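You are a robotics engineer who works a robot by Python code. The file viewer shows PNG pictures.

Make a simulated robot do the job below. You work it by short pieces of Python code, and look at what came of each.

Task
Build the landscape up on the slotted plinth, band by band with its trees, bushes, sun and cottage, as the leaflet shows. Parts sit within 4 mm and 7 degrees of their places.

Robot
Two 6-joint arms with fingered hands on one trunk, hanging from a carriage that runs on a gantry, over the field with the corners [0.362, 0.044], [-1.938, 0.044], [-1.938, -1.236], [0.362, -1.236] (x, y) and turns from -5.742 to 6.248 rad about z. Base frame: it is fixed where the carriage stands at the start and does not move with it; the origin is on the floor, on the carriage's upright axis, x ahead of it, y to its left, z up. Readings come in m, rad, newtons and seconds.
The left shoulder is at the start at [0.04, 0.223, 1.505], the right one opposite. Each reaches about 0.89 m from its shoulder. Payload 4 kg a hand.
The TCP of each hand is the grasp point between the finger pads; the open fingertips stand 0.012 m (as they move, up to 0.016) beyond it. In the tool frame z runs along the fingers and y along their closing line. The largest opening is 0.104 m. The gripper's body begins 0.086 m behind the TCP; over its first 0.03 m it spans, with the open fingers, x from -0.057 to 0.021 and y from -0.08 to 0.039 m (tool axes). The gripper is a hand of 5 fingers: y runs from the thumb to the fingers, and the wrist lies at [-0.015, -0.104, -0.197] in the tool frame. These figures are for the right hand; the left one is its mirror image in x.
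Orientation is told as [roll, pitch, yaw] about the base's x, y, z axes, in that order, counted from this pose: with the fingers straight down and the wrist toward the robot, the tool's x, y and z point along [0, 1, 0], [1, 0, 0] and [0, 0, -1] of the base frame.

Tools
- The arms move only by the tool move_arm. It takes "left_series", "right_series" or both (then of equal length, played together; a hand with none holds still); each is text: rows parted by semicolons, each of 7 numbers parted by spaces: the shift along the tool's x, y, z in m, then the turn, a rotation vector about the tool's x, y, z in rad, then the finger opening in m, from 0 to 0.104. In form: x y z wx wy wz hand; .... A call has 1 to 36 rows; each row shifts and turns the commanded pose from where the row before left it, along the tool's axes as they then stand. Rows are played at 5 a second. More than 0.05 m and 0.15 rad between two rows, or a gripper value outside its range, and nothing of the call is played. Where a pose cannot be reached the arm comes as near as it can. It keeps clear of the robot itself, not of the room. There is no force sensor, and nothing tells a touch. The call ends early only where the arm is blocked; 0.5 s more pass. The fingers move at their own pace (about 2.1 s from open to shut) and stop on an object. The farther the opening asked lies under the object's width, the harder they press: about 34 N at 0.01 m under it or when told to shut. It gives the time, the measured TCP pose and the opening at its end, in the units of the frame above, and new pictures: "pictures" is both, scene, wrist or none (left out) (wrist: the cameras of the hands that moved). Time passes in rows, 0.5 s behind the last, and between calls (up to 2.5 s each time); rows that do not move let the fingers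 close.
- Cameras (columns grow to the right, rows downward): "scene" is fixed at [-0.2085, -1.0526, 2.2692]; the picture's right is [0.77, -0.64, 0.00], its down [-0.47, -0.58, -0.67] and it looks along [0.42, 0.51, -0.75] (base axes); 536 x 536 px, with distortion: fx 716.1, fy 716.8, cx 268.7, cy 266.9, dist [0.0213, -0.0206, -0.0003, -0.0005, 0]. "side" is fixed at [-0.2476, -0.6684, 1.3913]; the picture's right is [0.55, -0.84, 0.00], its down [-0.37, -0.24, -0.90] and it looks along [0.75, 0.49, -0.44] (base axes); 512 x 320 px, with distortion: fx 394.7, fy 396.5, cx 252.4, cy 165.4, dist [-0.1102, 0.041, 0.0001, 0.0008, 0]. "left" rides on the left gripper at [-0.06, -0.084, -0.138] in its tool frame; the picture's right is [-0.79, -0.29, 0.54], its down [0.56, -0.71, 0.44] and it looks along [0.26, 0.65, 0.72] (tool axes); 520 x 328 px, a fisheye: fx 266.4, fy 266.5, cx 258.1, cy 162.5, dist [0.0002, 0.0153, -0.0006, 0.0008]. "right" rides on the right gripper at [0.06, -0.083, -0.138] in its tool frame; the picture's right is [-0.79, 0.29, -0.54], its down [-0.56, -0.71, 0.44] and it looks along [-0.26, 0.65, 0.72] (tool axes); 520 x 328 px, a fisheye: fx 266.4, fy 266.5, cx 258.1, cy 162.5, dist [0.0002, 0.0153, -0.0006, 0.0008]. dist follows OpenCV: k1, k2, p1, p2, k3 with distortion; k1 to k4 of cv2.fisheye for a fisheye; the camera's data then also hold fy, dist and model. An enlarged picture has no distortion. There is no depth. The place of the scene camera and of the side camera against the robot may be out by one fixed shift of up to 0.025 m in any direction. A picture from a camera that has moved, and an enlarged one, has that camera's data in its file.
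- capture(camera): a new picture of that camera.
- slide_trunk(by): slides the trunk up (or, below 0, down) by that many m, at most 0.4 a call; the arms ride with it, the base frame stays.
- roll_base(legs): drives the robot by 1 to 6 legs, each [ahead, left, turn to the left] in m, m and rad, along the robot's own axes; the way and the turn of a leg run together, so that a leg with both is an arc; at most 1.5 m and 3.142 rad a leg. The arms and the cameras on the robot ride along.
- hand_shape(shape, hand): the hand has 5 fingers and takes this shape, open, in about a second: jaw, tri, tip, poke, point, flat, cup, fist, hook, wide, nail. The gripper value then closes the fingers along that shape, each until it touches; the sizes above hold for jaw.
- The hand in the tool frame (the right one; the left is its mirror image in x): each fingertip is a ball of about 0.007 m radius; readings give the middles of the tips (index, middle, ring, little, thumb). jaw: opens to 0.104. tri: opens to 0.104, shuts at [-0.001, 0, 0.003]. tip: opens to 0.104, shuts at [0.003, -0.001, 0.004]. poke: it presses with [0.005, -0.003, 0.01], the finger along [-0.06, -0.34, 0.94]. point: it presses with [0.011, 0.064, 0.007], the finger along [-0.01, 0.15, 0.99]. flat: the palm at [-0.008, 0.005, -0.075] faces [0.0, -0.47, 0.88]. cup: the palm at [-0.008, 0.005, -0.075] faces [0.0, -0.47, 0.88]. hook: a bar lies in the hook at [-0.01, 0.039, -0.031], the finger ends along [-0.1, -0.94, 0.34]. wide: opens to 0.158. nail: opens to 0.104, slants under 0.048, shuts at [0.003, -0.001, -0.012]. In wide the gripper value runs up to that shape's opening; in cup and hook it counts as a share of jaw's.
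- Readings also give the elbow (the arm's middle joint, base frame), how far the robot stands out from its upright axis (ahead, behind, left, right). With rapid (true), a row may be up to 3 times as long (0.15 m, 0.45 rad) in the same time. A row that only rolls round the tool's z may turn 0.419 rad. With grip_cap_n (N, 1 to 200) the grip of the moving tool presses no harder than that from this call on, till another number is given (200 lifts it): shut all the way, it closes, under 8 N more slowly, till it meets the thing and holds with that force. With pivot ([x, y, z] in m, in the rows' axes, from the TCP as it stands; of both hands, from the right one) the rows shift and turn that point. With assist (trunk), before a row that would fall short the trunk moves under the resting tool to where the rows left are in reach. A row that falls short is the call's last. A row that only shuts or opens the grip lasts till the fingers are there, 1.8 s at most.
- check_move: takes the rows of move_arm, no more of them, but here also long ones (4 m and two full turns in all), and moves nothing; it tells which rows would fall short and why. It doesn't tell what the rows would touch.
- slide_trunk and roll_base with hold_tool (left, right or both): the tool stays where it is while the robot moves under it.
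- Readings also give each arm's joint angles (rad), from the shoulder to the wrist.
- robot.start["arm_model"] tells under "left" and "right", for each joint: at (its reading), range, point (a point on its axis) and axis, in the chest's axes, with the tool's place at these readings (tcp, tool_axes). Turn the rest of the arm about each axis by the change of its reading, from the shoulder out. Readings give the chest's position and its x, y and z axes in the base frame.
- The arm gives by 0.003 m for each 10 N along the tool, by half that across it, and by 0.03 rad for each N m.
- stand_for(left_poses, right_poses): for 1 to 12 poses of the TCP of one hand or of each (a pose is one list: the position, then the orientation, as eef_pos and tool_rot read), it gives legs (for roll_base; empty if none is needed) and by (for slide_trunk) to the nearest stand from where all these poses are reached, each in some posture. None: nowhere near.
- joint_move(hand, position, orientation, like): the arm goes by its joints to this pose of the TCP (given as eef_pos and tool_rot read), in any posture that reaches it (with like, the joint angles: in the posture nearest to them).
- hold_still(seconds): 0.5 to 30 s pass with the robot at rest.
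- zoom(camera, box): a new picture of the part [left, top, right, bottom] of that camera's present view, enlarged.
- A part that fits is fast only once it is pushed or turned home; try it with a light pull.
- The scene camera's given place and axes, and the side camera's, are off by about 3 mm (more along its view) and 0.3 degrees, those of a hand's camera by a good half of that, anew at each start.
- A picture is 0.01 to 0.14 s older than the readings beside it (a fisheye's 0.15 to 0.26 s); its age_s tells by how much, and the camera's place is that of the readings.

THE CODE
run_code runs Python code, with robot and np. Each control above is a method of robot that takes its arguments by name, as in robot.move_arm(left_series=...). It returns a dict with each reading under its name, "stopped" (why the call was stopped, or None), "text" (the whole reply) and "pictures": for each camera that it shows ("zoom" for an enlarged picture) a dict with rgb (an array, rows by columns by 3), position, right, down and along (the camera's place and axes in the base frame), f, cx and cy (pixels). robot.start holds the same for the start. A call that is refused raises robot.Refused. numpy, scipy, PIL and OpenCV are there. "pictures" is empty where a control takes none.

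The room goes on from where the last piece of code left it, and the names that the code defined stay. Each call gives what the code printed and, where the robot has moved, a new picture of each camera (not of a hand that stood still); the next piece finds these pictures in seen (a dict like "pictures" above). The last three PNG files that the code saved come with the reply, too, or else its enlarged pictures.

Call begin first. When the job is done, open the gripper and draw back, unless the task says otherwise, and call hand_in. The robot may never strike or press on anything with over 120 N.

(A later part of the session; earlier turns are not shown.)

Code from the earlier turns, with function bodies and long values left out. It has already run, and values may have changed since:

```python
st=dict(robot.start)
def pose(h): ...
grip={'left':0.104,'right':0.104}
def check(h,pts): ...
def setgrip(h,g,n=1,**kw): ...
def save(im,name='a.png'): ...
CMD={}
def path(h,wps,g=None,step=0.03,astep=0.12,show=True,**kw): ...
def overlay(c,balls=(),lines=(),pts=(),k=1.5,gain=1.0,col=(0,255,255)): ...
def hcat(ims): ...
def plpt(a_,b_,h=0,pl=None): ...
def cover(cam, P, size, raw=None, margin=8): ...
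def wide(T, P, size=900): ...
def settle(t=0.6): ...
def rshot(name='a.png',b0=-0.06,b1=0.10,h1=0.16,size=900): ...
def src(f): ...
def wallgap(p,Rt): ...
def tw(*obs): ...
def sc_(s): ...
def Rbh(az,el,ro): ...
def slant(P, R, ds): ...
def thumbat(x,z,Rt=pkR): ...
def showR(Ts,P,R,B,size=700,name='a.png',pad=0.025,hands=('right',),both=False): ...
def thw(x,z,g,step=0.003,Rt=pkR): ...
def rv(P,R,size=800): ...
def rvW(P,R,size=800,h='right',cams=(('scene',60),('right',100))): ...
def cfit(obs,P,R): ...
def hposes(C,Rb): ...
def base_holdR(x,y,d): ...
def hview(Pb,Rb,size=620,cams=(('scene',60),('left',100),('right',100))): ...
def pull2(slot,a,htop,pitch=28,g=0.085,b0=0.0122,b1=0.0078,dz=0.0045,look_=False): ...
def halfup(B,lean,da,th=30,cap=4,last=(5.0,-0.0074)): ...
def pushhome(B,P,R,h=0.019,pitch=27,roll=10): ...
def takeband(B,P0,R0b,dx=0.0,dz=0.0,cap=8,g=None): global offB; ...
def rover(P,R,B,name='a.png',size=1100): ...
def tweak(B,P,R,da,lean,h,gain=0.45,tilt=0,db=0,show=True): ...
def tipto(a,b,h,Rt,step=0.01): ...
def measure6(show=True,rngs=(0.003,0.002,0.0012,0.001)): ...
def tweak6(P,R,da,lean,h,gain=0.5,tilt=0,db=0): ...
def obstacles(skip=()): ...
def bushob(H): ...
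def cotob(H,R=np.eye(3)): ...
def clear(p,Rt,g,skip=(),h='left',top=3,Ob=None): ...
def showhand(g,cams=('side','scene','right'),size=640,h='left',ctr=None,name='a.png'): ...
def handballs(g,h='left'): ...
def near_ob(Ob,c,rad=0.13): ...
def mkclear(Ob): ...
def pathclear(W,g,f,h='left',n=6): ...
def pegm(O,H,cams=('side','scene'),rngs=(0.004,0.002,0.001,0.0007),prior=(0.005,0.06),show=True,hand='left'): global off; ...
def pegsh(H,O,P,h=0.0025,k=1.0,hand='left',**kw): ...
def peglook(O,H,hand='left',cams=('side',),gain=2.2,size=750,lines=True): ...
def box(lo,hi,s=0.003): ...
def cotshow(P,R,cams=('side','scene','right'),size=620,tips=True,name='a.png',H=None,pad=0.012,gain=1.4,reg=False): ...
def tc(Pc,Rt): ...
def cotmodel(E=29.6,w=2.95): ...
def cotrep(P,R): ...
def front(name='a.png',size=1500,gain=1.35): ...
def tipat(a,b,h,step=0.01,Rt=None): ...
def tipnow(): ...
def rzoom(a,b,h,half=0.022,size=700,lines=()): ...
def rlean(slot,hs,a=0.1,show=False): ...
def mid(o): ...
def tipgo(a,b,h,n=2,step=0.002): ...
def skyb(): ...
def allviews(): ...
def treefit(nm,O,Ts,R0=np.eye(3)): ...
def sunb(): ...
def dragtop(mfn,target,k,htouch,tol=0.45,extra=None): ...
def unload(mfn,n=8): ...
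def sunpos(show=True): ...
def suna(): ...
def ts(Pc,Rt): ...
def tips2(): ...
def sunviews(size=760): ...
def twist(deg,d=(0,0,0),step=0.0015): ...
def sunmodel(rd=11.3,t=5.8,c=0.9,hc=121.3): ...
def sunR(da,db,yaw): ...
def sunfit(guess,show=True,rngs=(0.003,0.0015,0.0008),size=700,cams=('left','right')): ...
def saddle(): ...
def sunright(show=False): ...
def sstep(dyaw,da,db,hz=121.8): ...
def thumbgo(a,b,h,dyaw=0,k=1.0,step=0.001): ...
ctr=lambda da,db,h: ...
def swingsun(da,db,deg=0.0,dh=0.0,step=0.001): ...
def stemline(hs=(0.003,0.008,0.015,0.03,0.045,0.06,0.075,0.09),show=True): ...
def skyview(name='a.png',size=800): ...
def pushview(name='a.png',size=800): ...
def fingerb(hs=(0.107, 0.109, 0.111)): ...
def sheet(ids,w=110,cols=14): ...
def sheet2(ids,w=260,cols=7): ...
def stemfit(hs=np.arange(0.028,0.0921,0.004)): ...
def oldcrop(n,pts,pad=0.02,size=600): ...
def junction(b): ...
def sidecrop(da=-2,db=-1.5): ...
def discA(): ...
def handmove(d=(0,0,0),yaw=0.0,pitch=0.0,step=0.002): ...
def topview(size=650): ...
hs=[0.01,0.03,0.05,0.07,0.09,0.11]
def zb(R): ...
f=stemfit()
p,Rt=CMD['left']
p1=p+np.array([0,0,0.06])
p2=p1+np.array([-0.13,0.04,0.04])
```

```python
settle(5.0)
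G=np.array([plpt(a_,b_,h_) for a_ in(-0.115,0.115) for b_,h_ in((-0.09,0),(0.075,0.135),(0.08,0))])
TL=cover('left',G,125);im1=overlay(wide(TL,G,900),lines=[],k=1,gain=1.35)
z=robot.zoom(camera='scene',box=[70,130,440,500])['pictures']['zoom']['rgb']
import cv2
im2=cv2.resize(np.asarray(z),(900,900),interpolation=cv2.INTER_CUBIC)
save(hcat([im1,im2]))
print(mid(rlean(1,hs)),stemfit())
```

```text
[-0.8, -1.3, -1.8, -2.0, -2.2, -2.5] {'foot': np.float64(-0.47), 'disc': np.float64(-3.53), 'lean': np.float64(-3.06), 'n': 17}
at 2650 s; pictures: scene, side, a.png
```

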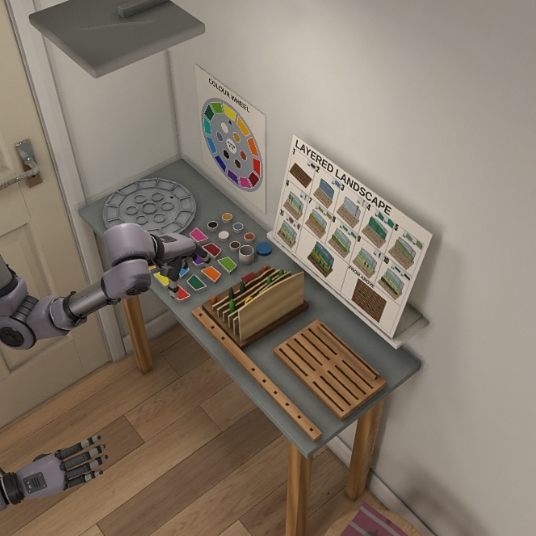

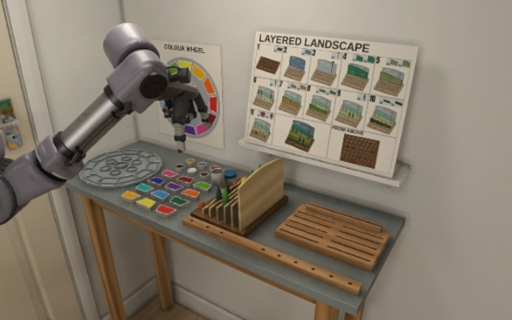

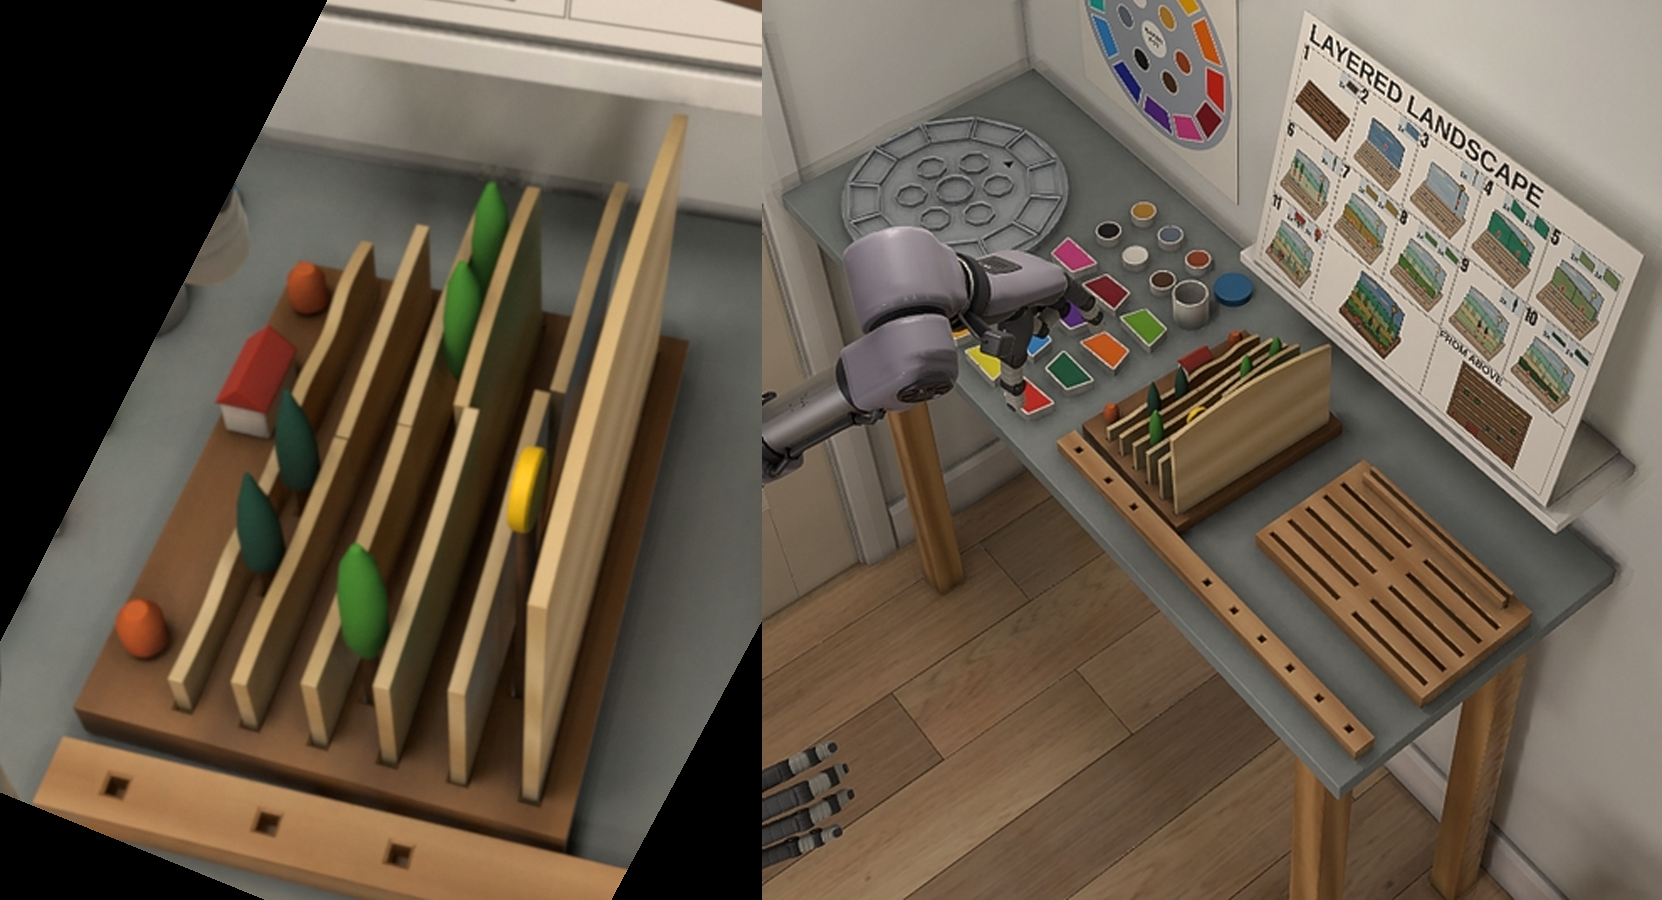

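Request:
hand_in()

```text
Handed in.
```

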